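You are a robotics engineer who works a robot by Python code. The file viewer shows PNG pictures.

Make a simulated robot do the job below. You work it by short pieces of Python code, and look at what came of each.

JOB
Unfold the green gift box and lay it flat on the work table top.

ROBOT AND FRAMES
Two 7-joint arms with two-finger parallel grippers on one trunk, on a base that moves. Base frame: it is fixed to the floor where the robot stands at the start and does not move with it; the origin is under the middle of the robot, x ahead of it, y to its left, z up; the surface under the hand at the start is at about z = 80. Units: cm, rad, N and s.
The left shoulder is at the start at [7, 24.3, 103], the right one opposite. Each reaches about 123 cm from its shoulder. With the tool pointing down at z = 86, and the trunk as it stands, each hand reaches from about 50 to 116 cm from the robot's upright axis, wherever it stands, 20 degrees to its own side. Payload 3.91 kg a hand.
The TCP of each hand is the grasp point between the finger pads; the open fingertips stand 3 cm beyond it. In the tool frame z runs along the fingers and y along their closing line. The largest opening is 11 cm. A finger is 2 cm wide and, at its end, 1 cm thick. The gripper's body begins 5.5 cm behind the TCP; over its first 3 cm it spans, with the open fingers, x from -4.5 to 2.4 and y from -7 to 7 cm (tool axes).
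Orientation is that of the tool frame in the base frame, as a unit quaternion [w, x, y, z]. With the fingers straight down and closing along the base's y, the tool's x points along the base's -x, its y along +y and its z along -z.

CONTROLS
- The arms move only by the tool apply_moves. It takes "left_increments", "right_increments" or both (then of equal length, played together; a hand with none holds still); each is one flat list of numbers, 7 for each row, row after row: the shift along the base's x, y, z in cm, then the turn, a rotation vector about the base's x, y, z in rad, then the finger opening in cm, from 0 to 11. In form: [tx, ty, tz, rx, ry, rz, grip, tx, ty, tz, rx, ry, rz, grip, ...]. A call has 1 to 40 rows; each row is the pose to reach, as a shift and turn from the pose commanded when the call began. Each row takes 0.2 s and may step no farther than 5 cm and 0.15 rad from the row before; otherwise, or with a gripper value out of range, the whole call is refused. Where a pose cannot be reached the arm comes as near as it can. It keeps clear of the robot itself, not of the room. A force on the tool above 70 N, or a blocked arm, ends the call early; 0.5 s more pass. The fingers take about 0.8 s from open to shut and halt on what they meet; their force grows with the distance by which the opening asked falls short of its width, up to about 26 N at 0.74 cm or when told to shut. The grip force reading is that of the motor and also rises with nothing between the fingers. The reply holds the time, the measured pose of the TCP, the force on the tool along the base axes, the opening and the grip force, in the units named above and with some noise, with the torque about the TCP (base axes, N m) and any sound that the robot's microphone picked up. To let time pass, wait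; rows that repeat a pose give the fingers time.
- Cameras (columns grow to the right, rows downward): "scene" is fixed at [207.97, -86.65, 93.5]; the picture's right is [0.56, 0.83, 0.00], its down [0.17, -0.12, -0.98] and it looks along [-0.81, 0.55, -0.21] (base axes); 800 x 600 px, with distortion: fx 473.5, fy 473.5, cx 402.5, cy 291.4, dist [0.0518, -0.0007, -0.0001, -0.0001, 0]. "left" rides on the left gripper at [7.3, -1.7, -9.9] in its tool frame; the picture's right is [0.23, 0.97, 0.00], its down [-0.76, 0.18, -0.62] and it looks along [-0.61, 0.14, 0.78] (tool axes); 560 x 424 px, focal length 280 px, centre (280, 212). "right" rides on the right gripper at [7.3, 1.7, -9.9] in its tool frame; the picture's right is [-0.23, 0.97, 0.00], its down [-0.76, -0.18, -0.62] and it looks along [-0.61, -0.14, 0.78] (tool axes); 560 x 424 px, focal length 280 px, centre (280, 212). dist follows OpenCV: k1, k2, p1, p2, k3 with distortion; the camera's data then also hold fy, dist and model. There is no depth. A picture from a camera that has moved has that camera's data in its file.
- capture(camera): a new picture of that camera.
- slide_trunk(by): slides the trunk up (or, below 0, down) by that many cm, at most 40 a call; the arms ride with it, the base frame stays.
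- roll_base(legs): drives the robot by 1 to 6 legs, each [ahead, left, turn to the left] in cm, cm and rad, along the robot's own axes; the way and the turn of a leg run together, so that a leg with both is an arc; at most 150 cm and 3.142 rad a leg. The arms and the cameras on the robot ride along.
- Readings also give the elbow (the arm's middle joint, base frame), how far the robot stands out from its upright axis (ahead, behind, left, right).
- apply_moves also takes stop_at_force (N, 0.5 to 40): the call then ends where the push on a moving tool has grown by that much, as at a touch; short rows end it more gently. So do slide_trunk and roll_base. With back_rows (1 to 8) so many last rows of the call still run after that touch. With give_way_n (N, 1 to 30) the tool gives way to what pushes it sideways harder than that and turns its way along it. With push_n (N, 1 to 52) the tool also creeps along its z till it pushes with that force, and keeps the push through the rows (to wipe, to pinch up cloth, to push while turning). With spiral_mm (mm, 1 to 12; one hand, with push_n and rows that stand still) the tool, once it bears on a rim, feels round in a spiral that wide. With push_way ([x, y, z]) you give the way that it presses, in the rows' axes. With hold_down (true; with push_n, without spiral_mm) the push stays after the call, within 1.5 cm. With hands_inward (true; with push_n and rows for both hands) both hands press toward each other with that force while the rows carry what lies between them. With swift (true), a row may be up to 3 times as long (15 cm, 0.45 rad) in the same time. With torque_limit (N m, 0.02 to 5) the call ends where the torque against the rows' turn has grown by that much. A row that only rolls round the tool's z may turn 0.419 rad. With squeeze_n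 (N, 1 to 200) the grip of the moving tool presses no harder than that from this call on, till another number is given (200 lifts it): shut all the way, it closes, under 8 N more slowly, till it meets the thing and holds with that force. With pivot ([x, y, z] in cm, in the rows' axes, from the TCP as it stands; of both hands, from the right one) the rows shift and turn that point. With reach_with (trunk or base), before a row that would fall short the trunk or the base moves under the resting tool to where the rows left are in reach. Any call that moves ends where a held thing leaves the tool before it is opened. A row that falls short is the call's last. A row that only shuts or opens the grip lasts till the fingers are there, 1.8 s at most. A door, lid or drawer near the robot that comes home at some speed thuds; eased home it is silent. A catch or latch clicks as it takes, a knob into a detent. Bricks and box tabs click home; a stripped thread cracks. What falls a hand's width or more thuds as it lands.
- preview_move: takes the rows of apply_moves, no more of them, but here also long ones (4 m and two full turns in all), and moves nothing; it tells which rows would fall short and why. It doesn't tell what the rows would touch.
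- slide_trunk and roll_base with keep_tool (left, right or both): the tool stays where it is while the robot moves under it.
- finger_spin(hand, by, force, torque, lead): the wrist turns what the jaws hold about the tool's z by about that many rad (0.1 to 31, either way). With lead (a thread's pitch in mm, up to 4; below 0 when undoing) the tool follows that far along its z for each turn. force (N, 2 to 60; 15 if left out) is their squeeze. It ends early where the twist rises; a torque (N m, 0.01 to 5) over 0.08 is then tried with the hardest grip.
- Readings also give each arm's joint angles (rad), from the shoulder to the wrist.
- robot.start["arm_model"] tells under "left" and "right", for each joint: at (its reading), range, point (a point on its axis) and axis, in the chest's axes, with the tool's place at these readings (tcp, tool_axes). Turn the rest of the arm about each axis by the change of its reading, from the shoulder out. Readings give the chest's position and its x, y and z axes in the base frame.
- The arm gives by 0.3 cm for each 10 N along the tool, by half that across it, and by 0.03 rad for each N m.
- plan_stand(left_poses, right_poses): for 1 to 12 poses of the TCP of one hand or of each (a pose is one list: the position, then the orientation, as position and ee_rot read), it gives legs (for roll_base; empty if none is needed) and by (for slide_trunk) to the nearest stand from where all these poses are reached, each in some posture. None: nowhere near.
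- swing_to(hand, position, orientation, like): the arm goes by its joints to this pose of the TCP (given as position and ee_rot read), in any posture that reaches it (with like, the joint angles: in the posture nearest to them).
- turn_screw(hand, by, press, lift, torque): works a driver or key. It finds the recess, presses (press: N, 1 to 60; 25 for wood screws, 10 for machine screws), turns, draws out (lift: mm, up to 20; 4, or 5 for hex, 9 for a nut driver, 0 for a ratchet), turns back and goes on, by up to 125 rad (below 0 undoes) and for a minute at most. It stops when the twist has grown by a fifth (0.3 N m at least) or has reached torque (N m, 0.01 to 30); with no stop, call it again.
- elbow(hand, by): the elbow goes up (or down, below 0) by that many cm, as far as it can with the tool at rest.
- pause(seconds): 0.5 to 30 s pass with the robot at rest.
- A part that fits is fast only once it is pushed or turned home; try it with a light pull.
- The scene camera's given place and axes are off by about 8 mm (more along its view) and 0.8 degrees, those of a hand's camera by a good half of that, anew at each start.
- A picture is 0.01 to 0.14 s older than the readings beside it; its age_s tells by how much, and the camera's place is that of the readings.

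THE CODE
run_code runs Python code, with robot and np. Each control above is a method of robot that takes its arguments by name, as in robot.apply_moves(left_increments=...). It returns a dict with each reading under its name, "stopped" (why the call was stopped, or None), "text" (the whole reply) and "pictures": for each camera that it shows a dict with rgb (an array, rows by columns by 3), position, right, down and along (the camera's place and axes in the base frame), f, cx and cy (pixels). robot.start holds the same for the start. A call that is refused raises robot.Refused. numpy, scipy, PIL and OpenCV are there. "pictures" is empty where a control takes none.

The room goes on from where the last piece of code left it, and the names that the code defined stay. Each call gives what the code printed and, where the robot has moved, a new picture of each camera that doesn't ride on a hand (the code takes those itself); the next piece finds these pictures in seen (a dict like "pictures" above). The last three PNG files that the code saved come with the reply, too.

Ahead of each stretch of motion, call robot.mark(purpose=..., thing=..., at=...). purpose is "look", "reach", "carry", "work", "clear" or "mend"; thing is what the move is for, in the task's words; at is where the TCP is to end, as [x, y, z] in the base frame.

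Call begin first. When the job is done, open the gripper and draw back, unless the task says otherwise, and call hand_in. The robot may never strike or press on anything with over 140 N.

Request:
begin()

```text
The code runs in /workdir/runs/start0.
t: 0.0
left_position: [69.93, 8.62, 111.47]
left_ee_rot: [0.001, 0.0, 1.0, 0.001]
left_force: [-0.7, 0.1, -0.6]
left_torque: [0.01, -0.01, 0.02]
left_gripper_width: 11.0
left_finger_force: 0.1
left_joint angles: [1.642, 0.572, -1.152, 1.78, -1.393, 2.005, -1.88]
left_elbow: [54.05, 50.83, 107.85]
right_position: [59.43, -65.67, 113.48]
right_ee_rot: [0.001, 0.0, 1.0, 0.0]
right_force: [0.3, -0.1, -0.2]
right_torque: [0.0, 0.0, 0.04]
right_gripper_width: 11.01
right_finger_force: 0.0
right_joint angles: [-0.049, 2.002, 0.213, 1.717, -1.121, 1.662, -2.92]
right_elbow: [11.71, -73.19, 125.98]
trunk travel left (down, up): [-47.5, 46.5]
robot x, y, heading: [0.23, 0.1, 0.005]
stands out: [75.8, 27.2, 59.6, 82.3]
chest position: [-1.23, -0.33, 103.22]
chest axes: [[0.9999, 0.0, 0.0114], [0.0, 1.0, 0.003], [-0.0114, -0.003, 0.9999]]
at 0 s; pictures: scene
```

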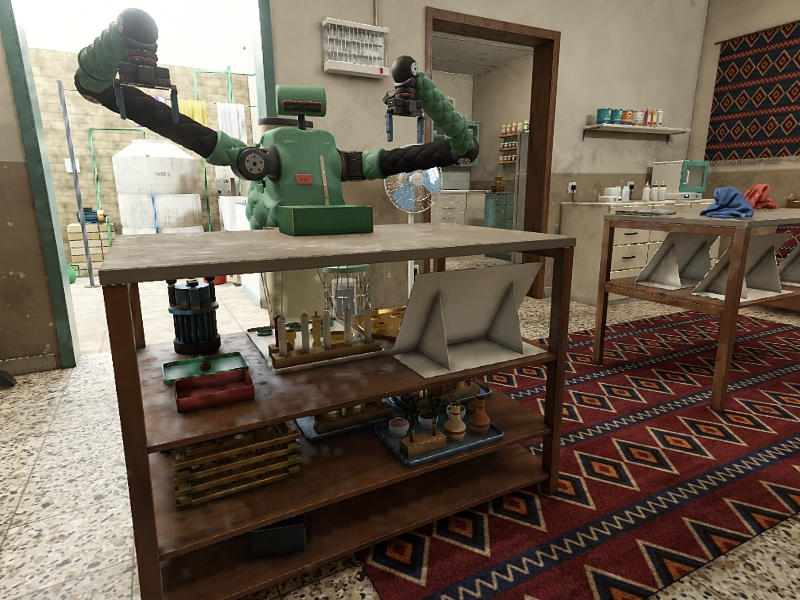

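```python
from PIL import Image
import json
print(robot.start.keys())
print(robot.start['text'] if 'text' in robot.start else '')
print(robot.start['arm_model'])
P={}
for c in ['scene','left','right']:
    r=robot.capture(camera=c)
    p=r['pictures'][c]
    P[c]=p
    print(c,{k:v for k,v in p.items() if k!='rgb'})
im=Image.fromarray(P['scene']['rgb']).crop((240,170,420,260)).resize((1260,630),Image.BICUBIC); im.save('scene_crop.png')
Image.fromarray(P['left']['rgb']).resize((1120,848),Image.BICUBIC).save('left.png')
Image.fromarray(P['right']['rgb']).resize((1120,848),Image.BICUBIC).save('right.png')
```

```text
dict_keys(['stopped', 'text', 't', 'left_position', 'left_ee_rot', 'left_force', 'left_torque', 'left_gripper_width', 'left_finger_force', 'left_joint angles', 'left_elbow', 'right_position', 'right_ee_rot', 'right_force', 'right_torque', 'right_gripper_width', 'right_finger_force', 'right_joint angles', 'right_elbow', 'trunk travel left (down, up)', 'robot x, y, heading', 'stands out', 'chest position', 'chest axes', 'pictures', 'arm_model'])
t: 0.0
left_position: [69.93, 8.62, 111.47]
left_ee_rot: [0.001, 0.0, 1.0, 0.001]
left_force: [-0.7, 0.1, -0.6]
left_torque: [0.01, -0.01, 0.02]
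left_gripper_width: 11.0
left_finger_force: 0.1
left_joint angles: [1.642, 0.572, -1.152, 1.78, -1.393, 2.005, -1.88]
left_elbow: [54.05, 50.83, 107.85]
right_position: [59.43, -65.67, 113.48]
right_ee_rot: [0.001, 0.0, 1.0, 0.0]
right_force: [0.3, -0.1, -0.2]
right_torque: [0.0, 0.0, 0.04]
right_gripper_width: 11.01
right_finger_force: 0.0
right_joint angles: [-0.049, 2.002, 0.213, 1.717, -1.121, 1.662, -2.92]
right_elbow: [11.71, -73.19, 125.98]
trunk travel left (down, up): [-47.5, 46.5]
robot x, y, heading: [0.23, 0.1, 0.005]
stands out: [75.8, 27.2, 59.6, 82.3]
chest position: [-1.23, -0.33, 103.22]
chest axes: [[0.9999, 0.0, 0.0114], [0.0, 1.0, 0.003], [-0.0114, -0.003, 0.9999]]
{'left': {'at': [1.64288, 0.57299, -1.15157, 1.77971, -1.39277, 2.00556, -1.88042], 'range': [[-1.15192, 2.96706], [-0.40143, 2.56563], [-2.56563, 2.56563], [0.03491, 2.51327], [-2.86234, 2.86234], [-2.00713, 2.00713], [-3.00197, 3.00197]], 'point': [[8.17, 15.89, -0.34], [8.17, 24.56, -0.37], [21.78, 33.36, 0.43], [55.27, 51.04, 3.93], [63.24, 38.66, 11.14], [72.93, 9.4, 25.36], [72.81, 9.37, 19.86]], 'axis': [[0.0, -1.0, 0.003], [-0.0607, 0.003, 0.9982], [-0.8387, -0.5424, -0.0494], [0.2758, -0.3448, -0.8973], [-0.2855, 0.8619, -0.4189], [0.9522, 0.3048, -0.0218], [0.0215, 0.0045, 0.9998]], 'slides': [False, False, False, False, False, False, False], 'tcp': [72.52, 9.31, 6.36], 'tool_axes': [[-0.9998, -0.0001, 0.0215], [-0.0002, 1.0, -0.0045], [-0.0215, -0.0045, -0.9998]]}, 'right': {'at': [-0.04869, 2.00242, 0.21276, 1.71793, -1.1198, 1.66225, -2.91976], 'range': [[-1.15192, 2.96706], [-0.40143, 2.56563], [-2.56563, 2.56563], [0.03491, 2.51327], [-2.86234, 2.86234], [-2.00713, 2.00713], [-3.00197, 3.00197]], 'point': [[8.17, -15.28, -0.25], [8.17, -23.94, -0.22], [8.58, -38.66, 6.6], [13.19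, -72.66, 23.0], [29.36, -72.42, 25.73], [62.39, -64.93, 28.09], [62.27, -64.96, 22.59]], 'axis': [[0.0, -1.0, 0.003], [-0.9982, 0.0001, 0.06], [0.0251, -0.907, 0.4204], [-0.1575, 0.4116, 0.8976], [0.9729, 0.2207, 0.0695], [-0.2212, 0.9752, -0.0004], [-0.0212, -0.0053, -0.9998]], 'slides': [False, False, False, False, False, False, False], 'tcp': [61.99, -65.03, 9.09], 'tool_axes': [[-0.9998, -0.0012, 0.0212], [-0.0013, 1.0, -0.0052], [-0.0212, -0.0053, -0.9998]]}}
scene {'position': array([207.97, -86.65,  93.5 ]), 'right': array([0.5645, 0.8254, 0.    ]), 'down': array([ 0.1743, -0.1192, -0.9775]), 'along': array([-0.8068,  0.5518, -0.2111]), 'f': 473.5, 'cx': 402.5, 'cy': 291.4, 'fy': 473.5, 'dist': array([ 0.0518, -0.0007, -0.0001, -0.0001,  0.    ]), 'model': 'radial', 'age_s': 0.041}
left {'position': array([ 62.66,   6.95, 121.29]), 'right': array([-0.2272,  0.9738,  0.0023]), 'down': array([0.7606, 0.176 , 0.6249]), 'along': array([ 0.6082,  0.1437, -0.7807]), 'f': 279.5, 'cx': 280.0, 'cy': 212.0, 'age_s': 0.019}
right {'position': array([ 52.04, -64.16, 123.49]), 'right': array([ 2.269e-01,  9.739e-01, -2.000e-04]), 'down': array([ 0.7604, -0.177 ,  0.6248]), 'along': array([ 0.6085, -0.142 , -0.7808]), 'f': 279.5, 'cx': 280.0, 'cy': 212.0, 'age_s': 0.035}
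at 0 s; pictures: scene_crop.png, left.png, right.png
```

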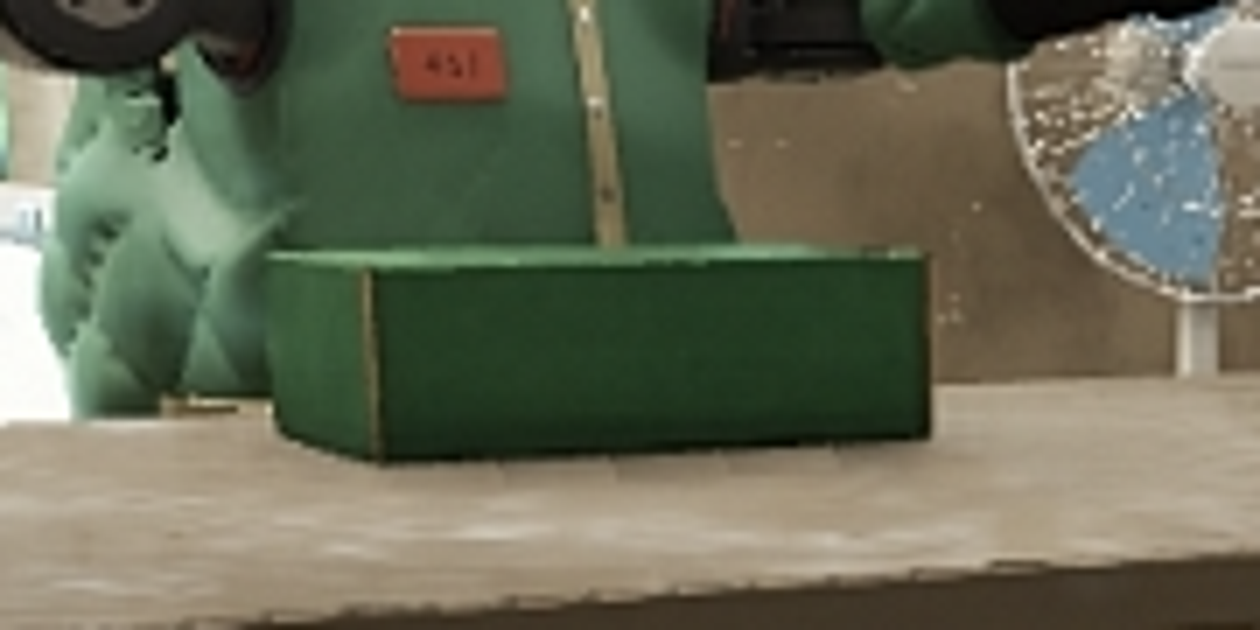

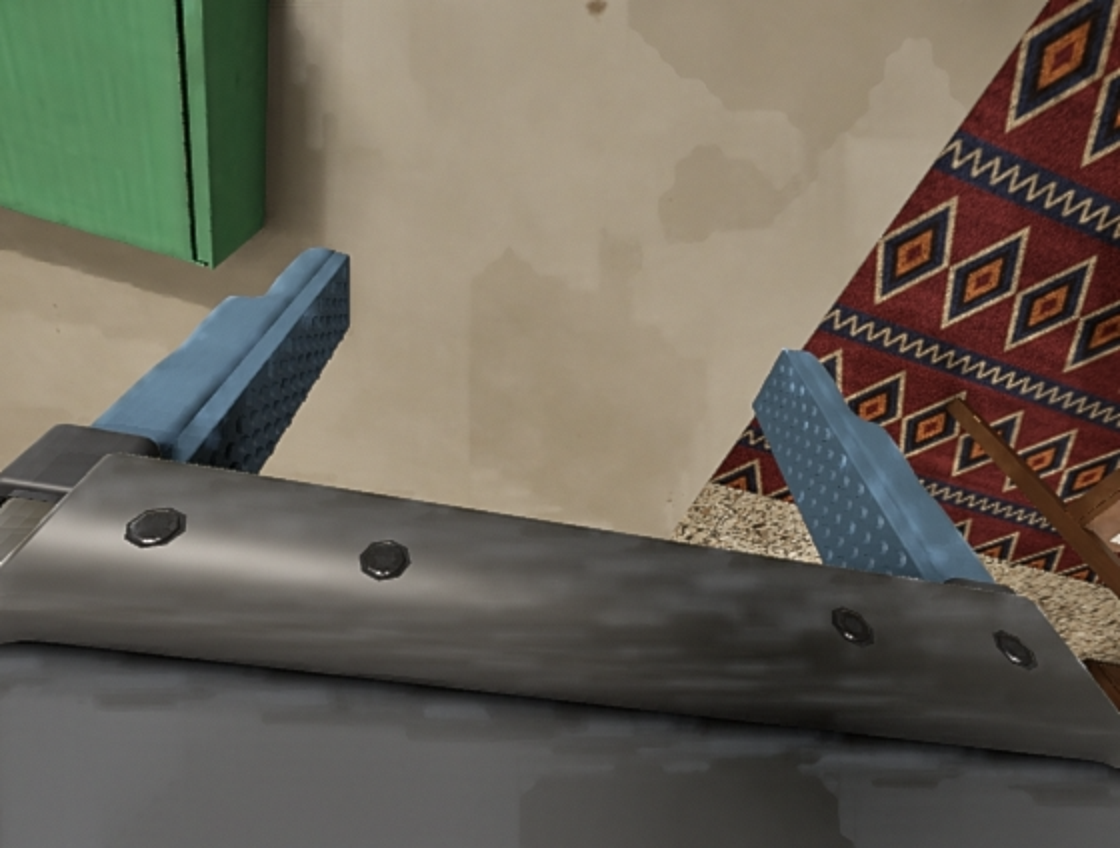

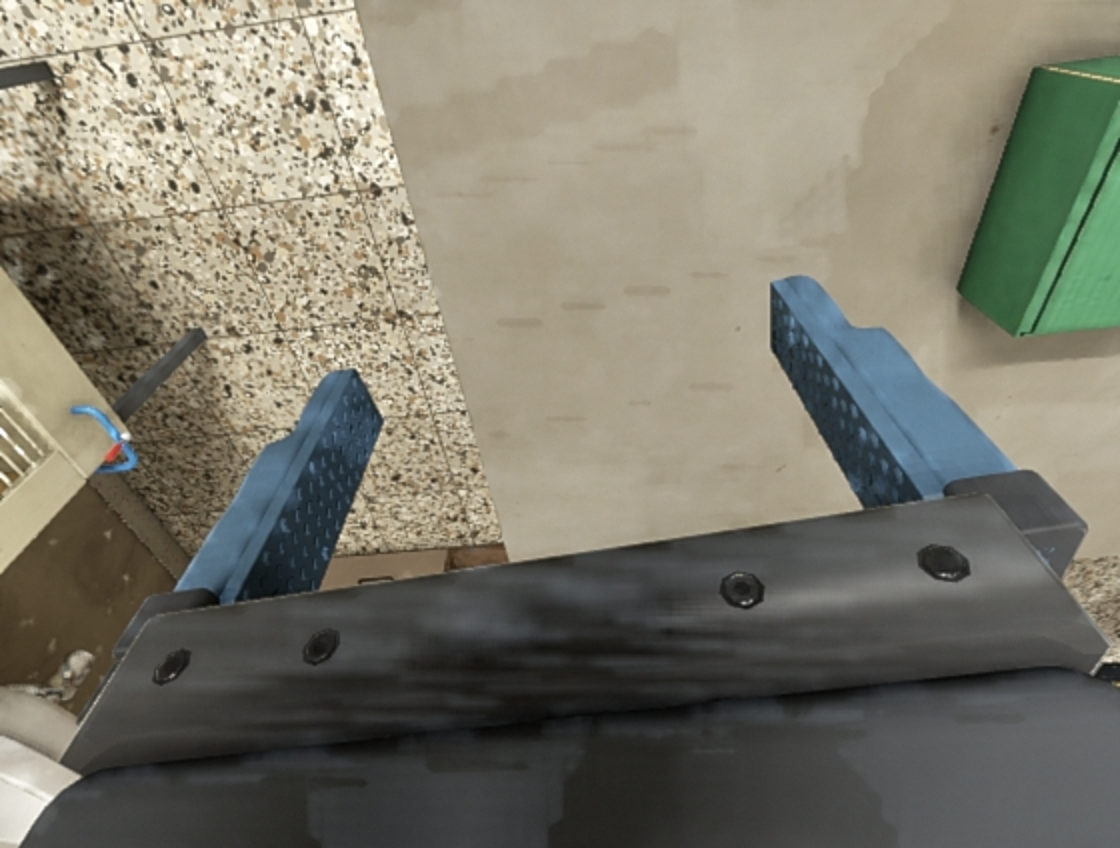

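```python
import cv2
from scipy.spatial.transform import Rotation as R
def ray(p,u,v):
    if 'dist' in p:
        K=np.array([[p['f'],0,p['cx']],[0,p.get('fy',p['f']),p['cy']],[0,0,1]])
        xy=cv2.undistortPoints(np.array([[[u,v]]],float),K,np.array(p['dist'],float))[0,0]
    else:
        xy=[(u-p['cx'])/p['f'],(v-p['cy'])/p['f']]
    d=np.array(p['along'])+xy[0]*np.array(p['right'])+xy[1]*np.array(p['down'])
    return np.array(p['position'],float),d/np.linalg.norm(d)
def onz(p,u,v,z):
    o,d=ray(p,u,v); return o+d*(z-o[2])/d[2]
def proj(p,X):
    X=np.atleast_2d(np.array(X,float))-p['position']
    x=X@p['right']/(X@p['along']); y=X@p['down']/(X@p['along'])
    if 'dist' in p:
        r2=x*x+y*y; k=1+p['dist'][0]*r2+p['dist'][1]*r2*r2; x=x*k;y=y*k
    return np.stack([x*p['f']+p['cx'],y*p['f']+p['cy']],1)
def tri(obs):
    A=np.zeros((3,3));b=np.zeros(3)
    for p,u,v in obs:
        o,d=ray(p,u,v); M=np.eye(3)-np.outer(d,d); A+=M;b+=M@o
    X=np.linalg.solve(A,b)
    return X,[np.round(proj(p,X)[0]-[u,v],1) for p,u,v in obs]
np.set_printoptions(precision=2,suppress=True)
L,Rr,S=P['left'],P['right'],P['scene']
sc=lambda x,y:(240+x/7,170+y/7)
print('L bottom far',onz(L,265/2,226/2,80))
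print('R bottom far',onz(Rr,958/2,289/2,80),'R bottom near',onz(Rr,1035/2,68/2,80))
print('scene bottoms',onz(S,*sc(380,461),80),onz(S,*sc(932,438),80),onz(S,*sc(277,433),80))
print('far right top',tri([(Rr,1017/2,336/2),(S,*sc(368,268))]))
print('far right bot',tri([(Rr,958/2,289/2),(S,*sc(380,461))]))
print('near right bot',tri([(Rr,1035/2,68/2),(S,*sc(277,433))]))
print('far left top',tri([(L,214/2,268/2),(S,*sc(930,254))]))
print('far left bot',tri([(L,265/2,226/2),(S,*sc(932,438))]))
for uv in [(99,270),(576,238),(115,236),(440,223)]:
    print('table',onz(S,*uv,80))
print(onz(L,1047/2,0,80),onz(L,675/2,535/2,80),onz(Rr,356/2,0,80),onz(Rr,508/2,560/2,80),onz(Rr,1070/2,560/2,80))
Image.fromarray(L['rgb']).crop((0,0,200,160)).resize((1200,960),Image.BICUBIC).save('left.png')
Image.fromarray(Rr['rgb']).crop((440,10,560,190)).resize((720,1080),Image.BICUBIC).save('right.png')
```

```text
L bottom far [ 81.54 -10.85  80.  ]
R bottom far [ 79.41 -36.43  80.  ] R bottom near [ 63.74 -34.71  80.  ]
scene bottoms [ 74.73 -33.99  80.  ] [78.14 -9.14 80.  ] [ 59.68 -32.88  80.  ]
far right top (array([ 79.54, -36.21,  87.94]), [array([2.3, 0.9]), array([-0.7,  0.8])])
far right bot (array([ 79.48, -36.17,  80.26]), [array([2.4, 0.7]), array([-1. ,  0.8])])
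near right bot (array([ 63.77, -34.58,  80.23]), [array([2.2, 0.3]), array([-0.6,  0.5])])
far left top (array([ 81.11, -10.72,  88.28]), [array([-1.2, -0.7]), array([0.5, 0. ])])
far left bot (array([ 81.33, -10.86,  80.3 ]), [array([-1. , -0.7]), array([0.5, 0. ])])
table [113.95 -83.54  80.  ]
table [125.53  28.23  80.  ]
table [ 49.22 -76.59  80.  ]
table [56.34 35.51 80.  ]
[57.17 35.25 80.  ] [107.5  30.8  80. ] [ 50.27 -76.75  80.  ] [105.46 -83.23  80.  ] [121.22 -15.52  80.  ]
at 0 s; pictures: left.png, right.png
```

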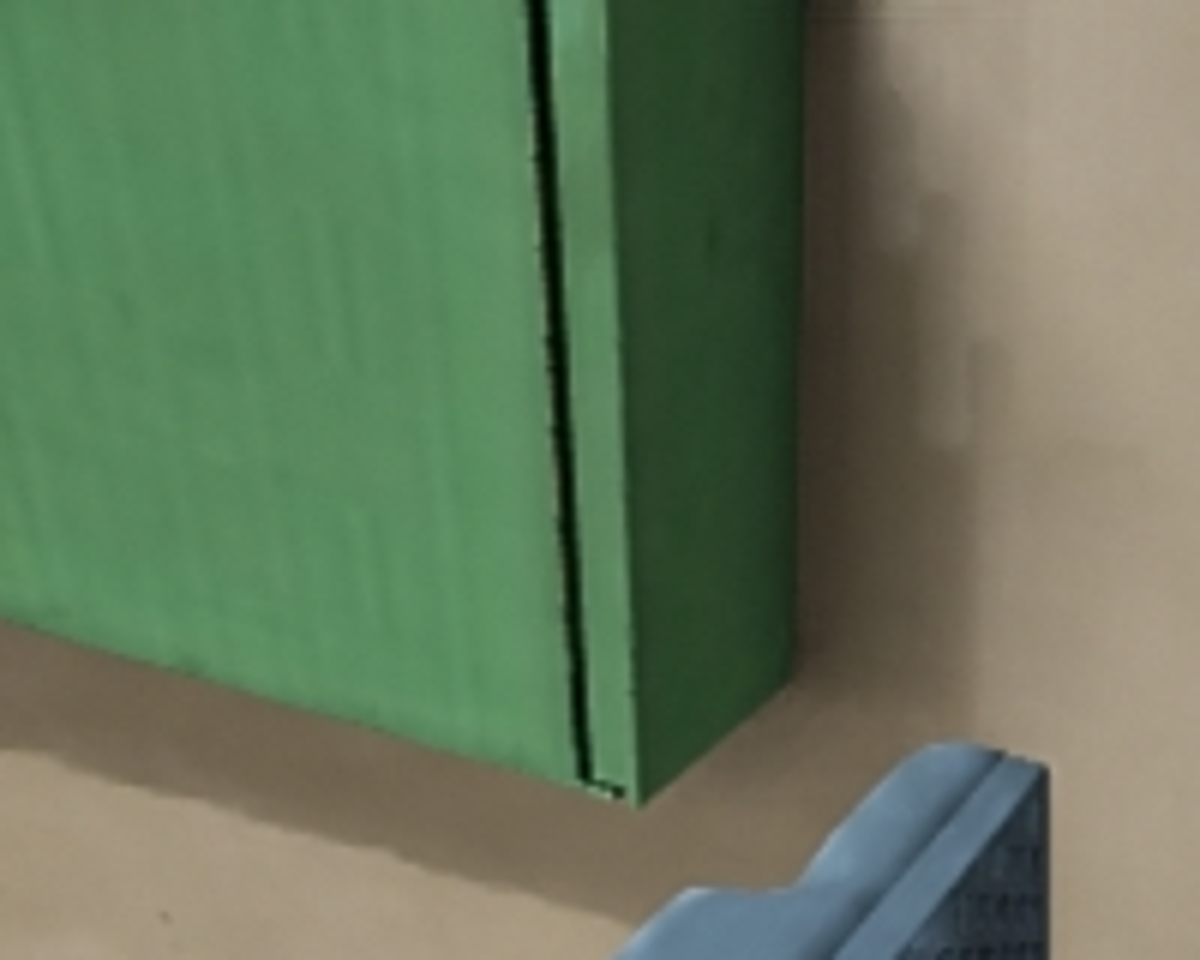

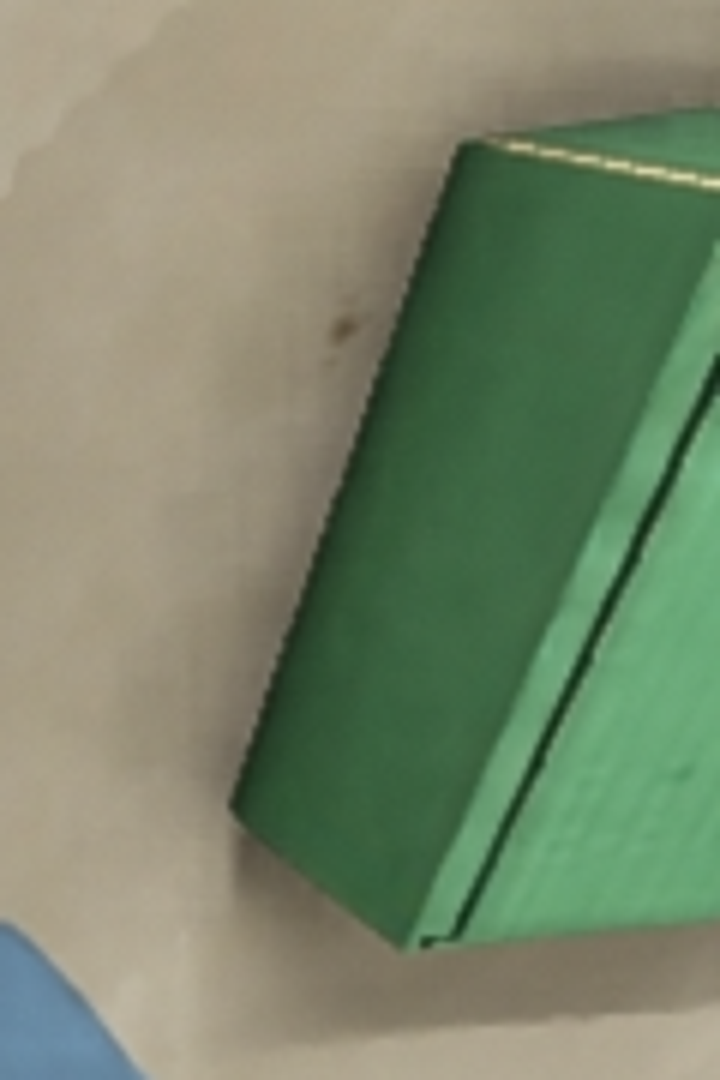

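```python
from scipy.spatial.transform import Slerp
def q2R(q): return R.from_quat([q[1],q[2],q[3],q[0]])
def R2q(r):
    q=r.as_quat(); return [q[3],q[0],q[1],q[2]]
DOWN=q2R([0,0,1,0])
st={}
def upd(r):
    st.update({k:v for k,v in r.items() if k!='pictures'})
upd(robot.start)
cmd={h:[np.array(st[h+'_position'],float),q2R(st[h+'_ee_rot']),11.0] for h in ['left','right']}
cmd['left'][1]=DOWN; cmd['right'][1]=DOWN
def sync(h):
    cmd[h][0]=np.array(st[h+'_position'],float); cmd[h][1]=q2R(st[h+'_ee_rot'])
def interp(start,wps,step=4.0,astep=0.13):
    # wps: list of (pos,rot,grip[,nrows]); returns absolute rows
    out=[];p0,r0,g0=start
    for w in wps:
        p1=p0 if w[0] is None else np.array(w[0],float); r1=r0 if w[1] is None else w[1]; g1=g0 if w[2] is None else w[2]
        n=max(1,int(np.ceil(np.linalg.norm(p1-p0)/step)),int(np.ceil((r1*r0.inv()).magnitude()/astep)))
        if len(w)>3: n=max(n,w[3])
        rv=(r1*r0.inv()).as_rotvec()
        for i in range(1,n+1):
            t=i/n
            out.append((p0+(p1-p0)*t,R.from_rotvec(rv*t)*r0,g0+(g1-g0)*t))
        p0,r0,g0=p1,r1,g1
    return out
def flat(h,rows):
    p0,r0,_=cmd[h]; f=[]
    for p,r,g in rows:
        f+=list(map(float,p-p0))+list(map(float,(r*r0.inv()).as_rotvec()))+[float(np.clip(g,0,11))]
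    return f
def brief(hs=('left','right')):
    for h in hs:
        print(h,'pos',st[h+'_position'],'q',st[h+'_ee_rot'],'F',st[h+'_force'],'T',st[h+'_torque'],'w',st[h+'_gripper_width'],'ff',st[h+'_finger_force'])
def build(left,right,step,astep):
    rows={}
    if left is not None: rows['left']=interp(cmd['left'],left,step,astep)
    if right is not None: rows['right']=interp(cmd['right'],right,step,astep)
    n=max(len(v) for v in rows.values())
    for h in rows: rows[h]+= [rows[h][-1]]*(n-len(rows[h]))
    return rows,n
def move(left=None,right=None,step=4.0,astep=0.13,full=False,**kw):
    rows,n=build(left,right,step,astep)
    r=None
    for i in range(0,n,40):
        a={h+'_increments':flat(h,rows[h][i:i+40]) for h in rows}
        r=robot.apply_moves(**a,**kw); upd(r)
        for h in rows:
            cmd[h]=list(rows[h][i:i+40][-1])
        if r['stopped'] or 'push_n' in kw or 'give_way_n' in kw:
            for h in rows: sync(h)
        if r['stopped']:
            print('STOPPED',r['stopped']); break
    known=set(robot.start['text'].split('\n')[i].split(':')[0] for i in range(len(robot.start['text'].split('\n'))))
    if full: print(r['text'])
    else:
        print('t',r['t'],'rows',n); brief(rows.keys())
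        for line in r['text'].split('\n'):
            if line.split(':')[0] not in known: print('  >>',line)
    return r
def preview(left=None,right=None,step=4.0,astep=0.13):
    rows,n=build(left,right,step,astep)
    if n>40:
        idx=np.unique(np.linspace(0,n-1,40).round().astype(int)); rows={h:[rows[h][i] for i in idx] for h in rows}
    r=robot.preview_move(**{h+'_increments':flat(h,rows[h]) for h in rows})
    print(r['text']); return r
def cap(c,name=None,scale=2,crop=None):
    p=robot.capture(camera=c)['pictures'][c]
    im=Image.fromarray(p['rgb'])
    if crop: im=im.crop(crop)
    im=im.resize((int(im.width*scale),int(im.height*scale)),Image.BICUBIC); im.save((name or c)+'.png')
    return p
robot.mark(purpose='look',thing='front of the green gift box',at=[57,-27,109])
r=move(right=[([57,-27,109],None,11)],full=True)
R1=cap('right')
```

```text
t: 3.1
left_position: [69.95, 8.66, 111.45]
left_ee_rot: [0.001, 0.0, 1.0, 0.001]
left_force: [-0.6, -0.2, 0.6]
left_torque: [0.0, 0.03, 0.02]
left_gripper_width: 11.0
left_finger_force: 0.0
left_joint angles: [1.644, 0.569, -1.152, 1.78, -1.395, 2.007, -1.878]
left_elbow: [54.02, 50.61, 108.17]
right_position: [57.08, -26.86, 108.96]
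right_ee_rot: [0.001, 0.0, 1.0, 0.001]
right_force: [0.6, 0.4, 0.7]
right_torque: [-0.02, 0.01, 0.0]
right_gripper_width: 11.01
right_finger_force: 0.1
right_joint angles: [-0.356, 2.36, 0.593, 2.135, -0.88, 1.285, -2.306]
right_elbow: [23.73, -60.87, 139.32]
right joints allow a turn about the tool's z of: [5.411, -0.873]
trunk travel left (down, up): [-47.5, 46.5]
robot x, y, heading: [0.23, 0.1, 0.005]
stands out: [75.8, 27.2, 59.7, 70.8]
chest position: [-1.1, -0.05, 103.18]
chest axes: [[0.9999, 0.0001, 0.0107], [-0.0001, 1.0, 0.001], [-0.0107, -0.001, 0.9999]]
at 3 s; pictures: scene, right.png
```

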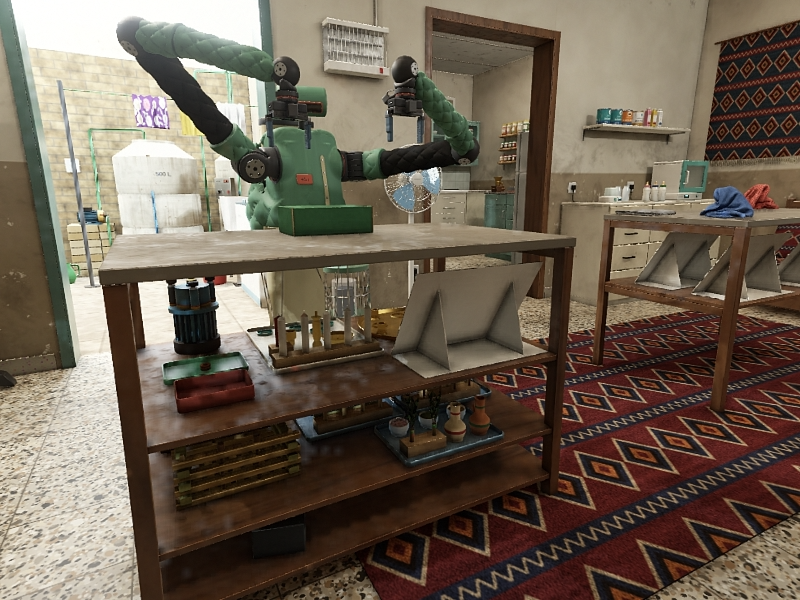

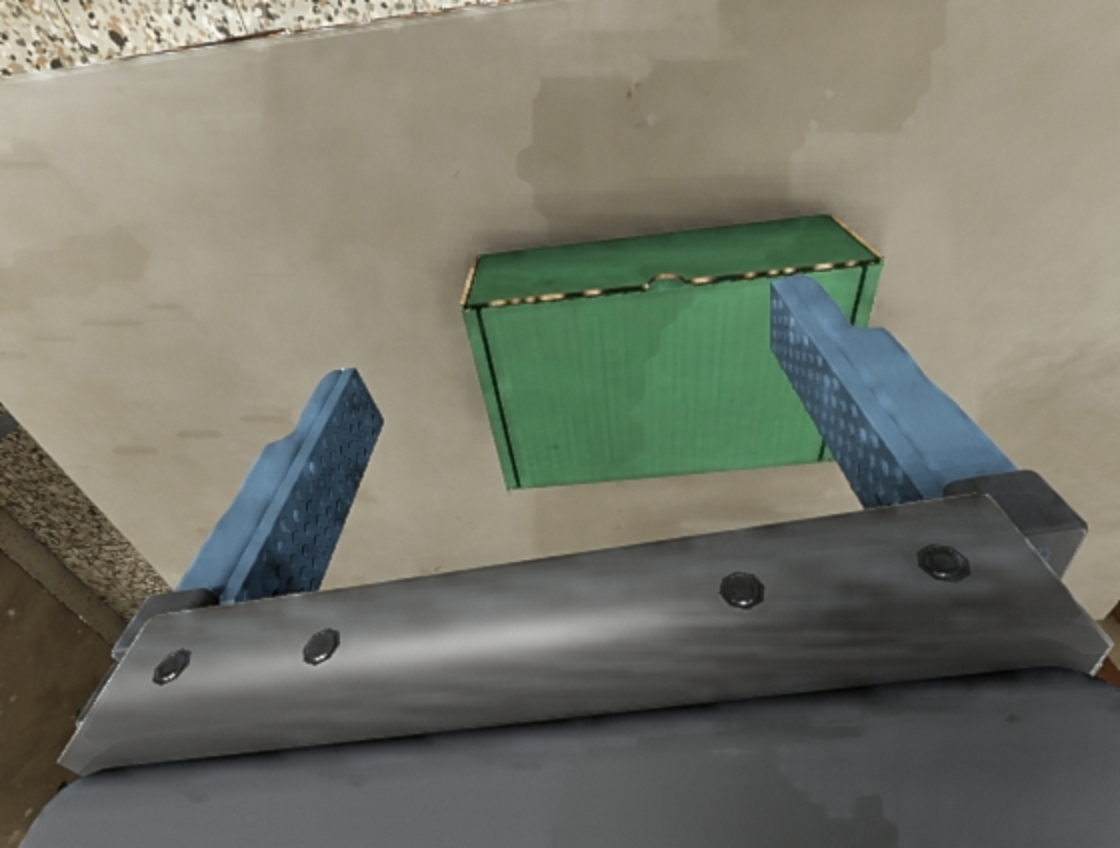

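```python
def capavg(c,n=6):
    ps=[robot.capture(camera=c)['pictures'][c] for _ in range(n)]
    p=dict(ps[-1]); p['rgb']=np.mean([q['rgb'].astype(float) for q in ps],0).round().astype(np.uint8)
    for k in ['position','right','down','along']: p[k]=np.mean([q[k] for q in ps],0)
    return p
def show(p,name,crop=None,scale=2,gamma=1.0):
    a=p['rgb']
    if gamma!=1: a=(255*(a/255.)**gamma).astype(np.uint8)
    im=Image.fromarray(a)
    if crop: im=im.crop(crop)
    im.resize((int(im.width*scale),int(im.height*scale)),Image.LANCZOS).save(name+'.png')
R1=capavg('right')
show(R1,'a',(220,95,450,255),6)
show(R1,'b',(300,120,370,160),16)
```

```text
at 3 s; pictures: a.png, b.png
```

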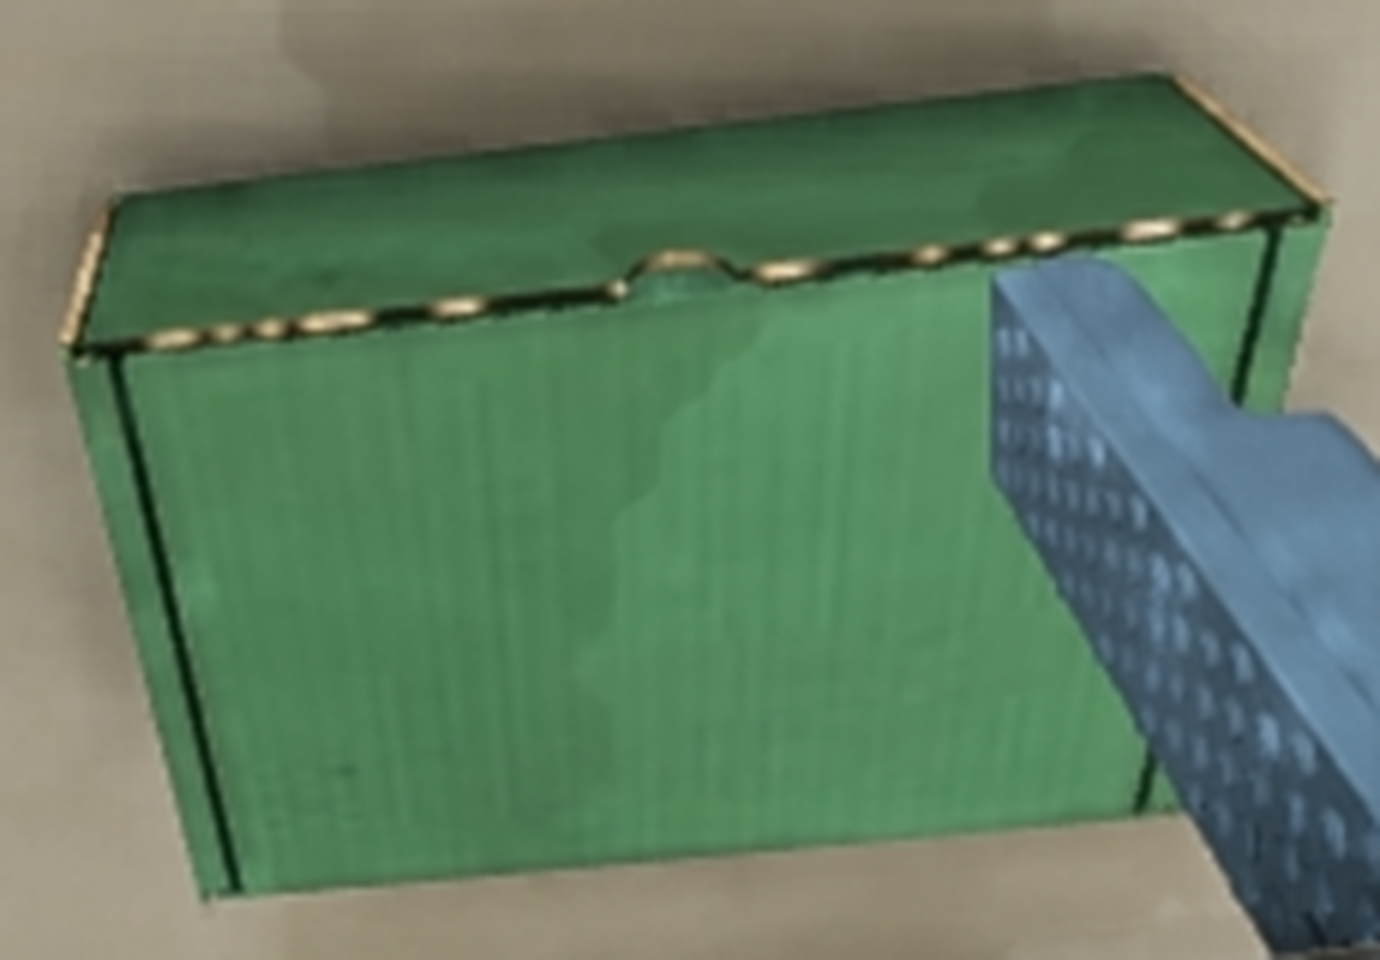

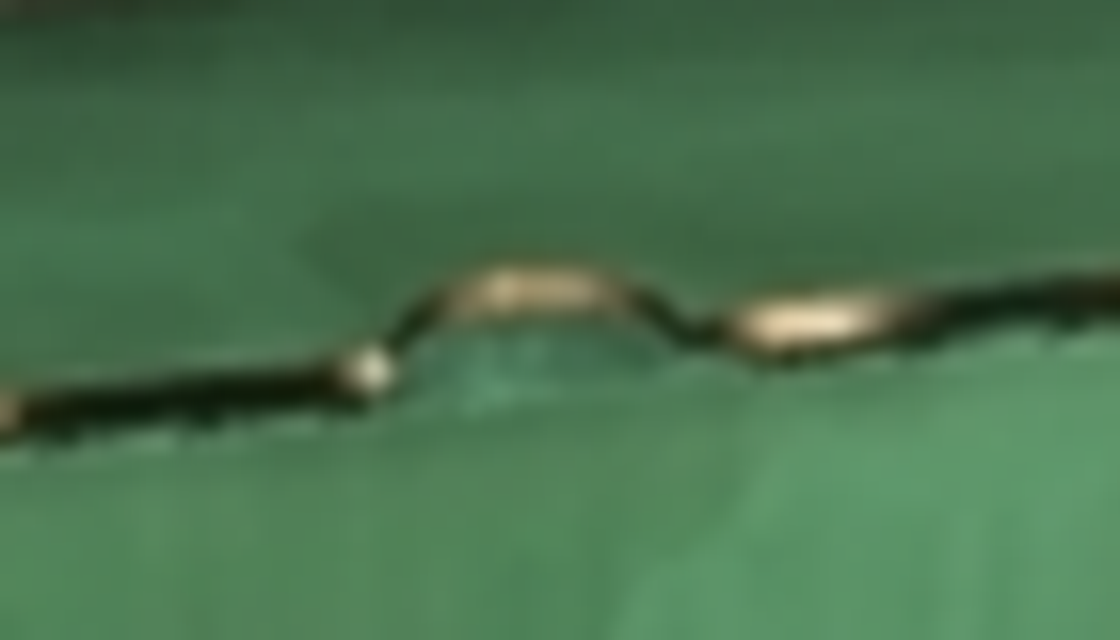

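```python
a=lambda x,y:(220+x/6-0.5,95+y/6-0.5)
b=lambda x,y:(300+x/16-0.5,120+y/16-0.5)
rr=lambda x,y:(440+x/6-.5,10+y/6-.5)
print('far right top',tri([(R1,*a(203,903)),(Rr,*rr(405,952))]))
print('near right bot',tri([(R1,*a(108,197)),(Rr,*rr(460,143))]))
for z in [88.0,88.2]:
    for n,uv in dict(nearRtop=a(60,348),nearLtop=a(1333,203),farRtop=a(203,903),lidFR=a(122,358),lidFL=a(1268,232),lidBR=a(243,890),lidBL=a(1135,815),notchR=b(370,365),notchL=b(700,330),lidmid=b(540,402)).items():
        print(z,n,onz(R1,*uv,z))
print(onz(R1,*a(108,197),80.1),onz(R1,*a(1175,73),80.1))
def onplane(p,u,v,X0,n):
    o,d=ray(p,u,v); return o+d*((np.array(X0)-o)@n)/(d@n)
A=onz(R1,*a(60,348),88.1);B=onz(R1,*a(1333,203),88.1)
e=(B-A)/np.linalg.norm(B-A); n=np.array([e[1],-e[0],0]); print(e,n,np.linalg.norm(B-A),np.arctan2(n[1],n[0]))
print('notch bottom',onplane(R1,*b(530,262),A,n), onplane(R1,*b(370,345),A,n),onplane(R1,*b(700,315),A,n))
print('table edge',onz(R1,0,82/2,80),onz(R1,560/2,0,80))
```

```text
far right top (array([ 79.55, -36.52,  87.58]), [array([-0. ,  0.1]), array([-0., -0.])])
near right bot (array([ 63.56, -34.73,  79.68]), [array([0.3, 1. ]), array([-0.1, -1.1])])
88.0 nearRtop [ 63.23 -34.67  88.  ]
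88.0 nearLtop [65.87 -9.97 88.  ]
88.0 farRtop [ 79.14 -36.37  88.  ]
88.0 lidFR [ 63.73 -33.52  88.  ]
88.0 lidFL [ 66.2  -11.12  88.  ]
88.0 lidBR [ 78.92 -35.22  88.  ]
88.0 lidBL [ 81.46 -12.79  88.  ]
88.0 notchR [ 64.48 -23.49  88.  ]
88.0 notchL [ 64.75 -21.09  88.  ]
88.0 lidmid [ 65.06 -22.3   88.  ]
88.2 nearRtop [ 63.14 -34.61  88.2 ]
88.2 nearLtop [ 65.76 -10.07  88.2 ]
88.2 farRtop [ 78.95 -36.3   88.2 ]
88.2 lidFR [ 63.63 -33.46  88.2 ]
88.2 lidFL [ 66.09 -11.21  88.2 ]
88.2 lidBR [ 78.73 -35.16  88.2 ]
88.2 lidBL [ 81.25 -12.87  88.2 ]
88.2 notchR [ 64.38 -23.5   88.2 ]
88.2 notchL [ 64.66 -21.12  88.2 ]
88.2 lidmid [ 64.96 -22.32  88.2 ]
[ 63.27 -34.63  80.1 ] [66.01 -9.98 80.1 ]
[0.11 0.99 0.  ] [ 0.99 -0.11  0.  ] 24.75452115039018 -0.10652394196587586
notch bottom [ 64.52 -22.13  86.77] [ 64.38 -23.47  87.88] [ 64.63 -21.08  88.01]
table edge [ 46.71 -58.92  80.  ] [ 50.48 -25.41  80.  ]
at 3 s; pictures: none, as the robot has not moved
```

```python
from PIL import ImageDraw
def toolpose(h): return np.array(st[h+'_position'],float),q2R(st[h+'_ee_rot'])
def capt(h,n=4):
    ps=[];pos=[];qs=[]
    for _ in range(n):
        r=robot.capture(camera=h); ps.append(r['pictures'][h])
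    p=dict(ps[-1]); p['rgb']=np.mean([q['rgb'].astype(float) for q in ps],0).round().astype(np.uint8)
    for k in ['position','right','down','along']: p[k]=np.mean([q[k] for q in ps],0)
    return p
r=robot.capture(camera='left'); print(r.keys(), r['text'])
def overlay(p,name,pts=(),lines=(),crop=None,scale=4,gamma=1.0):
    a_=p['rgb']
    if gamma!=1: a_=(255*(a_/255.)**gamma).astype(np.uint8)
    im=Image.fromarray(a_); x0=y0=0
    if crop: im=im.crop(crop); x0,y0=crop[:2]
    im=im.resize((int(im.width*scale),int(im.height*scale)),Image.LANCZOS); d=ImageDraw.Draw(im)
    f=lambda X:[((u+.5-x0)*scale,(v+.5-y0)*scale) for u,v in proj(p,X)]
    if len(pts):
        for x,y in f(pts): d.ellipse((x-3,y-3,x+3,y+3),outline='red')
    for l in lines: d.line(f(l),fill='red')
    im.save(name+'.png'); return im
ims=[]
for h in ['left','right']:
    p=capt(h); t,Rt=toolpose(h)
    print(h,Rt.inv().apply(p['position']-t),Rt.inv().apply(p['along']),Rt.inv().apply(p['right']))
    ls=[]
    for s in (1,-1):
        ls.append(t+Rt.apply([[1,s*5.5,3],[-1,s*5.5,3],[-1,s*6.5,3],[1,s*6.5,3],[1,s*5.5,3],[1,s*5.5,-3]]))
        ls.append(t+Rt.apply([[-1,s*5.5,3],[-1,s*5.5,-3]]))
    overlay(p,h,lines=ls,crop=(80,110,500,270),scale=3.5)
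    P[h+'1']=p
```

```text
dict_keys(['stopped', 'text', 'taken', 'pictures']) taken
left [ 7.26 -1.66 -9.84] [-0.61  0.14  0.78] [ 0.23  0.97 -0.  ]
right [  7.64   1.64 -10.  ] [-0.61 -0.14  0.78] [-0.23  0.97  0.  ]
at 3 s; pictures: left.png, right.png
```

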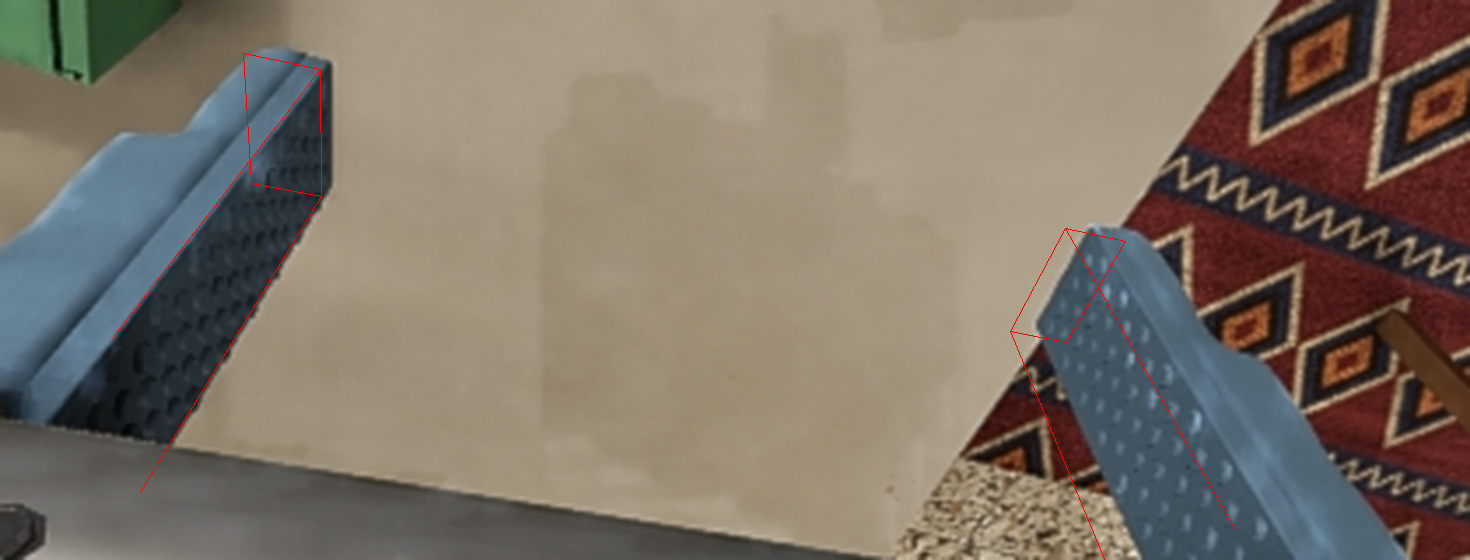

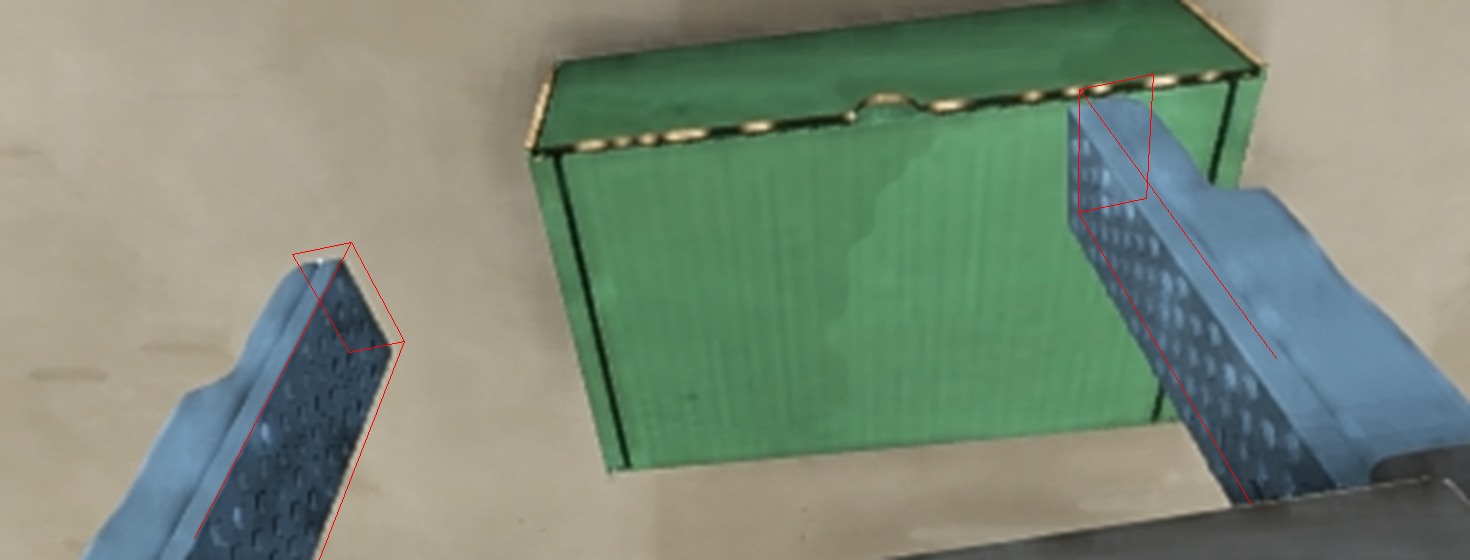

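```python
for i in range(4):
    p=robot.capture(camera='right')['pictures']['right']; print(p['position'],p['along'])
r=robot.pause(seconds=0.5); upd(r); brief(); print(st['chest position'],st['chest axes'])
for h in ['left','right']:
    p=capt(h); t,Rt=toolpose(h)
    print(h,Rt.inv().apply(p['position']-t),np.round(Rt.inv().apply(p['along']),4).tolist(),np.round(Rt.inv().apply(p['right']),4).tolist())
    P[h+'1']=p
im=Image.new('RGB',(1280,1280))
boxes={'left':[(130,110,210,190),(350,160,430,240)],'right':[(130,165,210,245),(360,120,440,200)]}
for j,h in enumerate(['left','right']):
    for i,bx in enumerate(boxes[h]):
        im.paste(Image.fromarray(P[h+'1']['rgb']).crop(bx).resize((640,640),Image.LANCZOS),(i*640,j*640))
im.save('tips.png')
```

```text
[ 49.42 -25.24 118.95] [ 0.61 -0.14 -0.78]
[ 49.42 -25.24 118.95] [ 0.61 -0.14 -0.78]
[ 49.42 -25.24 118.95] [ 0.61 -0.14 -0.78]
[ 49.42 -25.24 118.95] [ 0.61 -0.14 -0.78]
left pos [69.92, 8.64, 111.47] q [0.001, 0.0, 1.0, 0.002] F [-0.3, 0.2, 1.6] T [0.03, -0.01, 0.02] w 11.0 ff 0.1
right pos [57.05, -26.89, 108.99] q [0.002, 0.0, 1.0, 0.001] F [0.2, -0.4, 0.0] T [0.02, 0.02, 0.02] w 11.01 ff 0.1
[-1.12, -0.06, 103.18] [[0.9999, 0.0, 0.0109], [0.0, 1.0, 0.0011], [-0.0109, -0.0011, 0.9999]]
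left [ 7.26 -1.64 -9.84] [-0.6075, 0.1415, 0.7816] [0.2272, 0.9738, 0.0003]
right [  7.63   1.65 -10.02] [-0.6075, -0.1415, 0.7817] [-0.2262, 0.9741, 0.0005]
at 4 s; pictures: scene, tips.png
```

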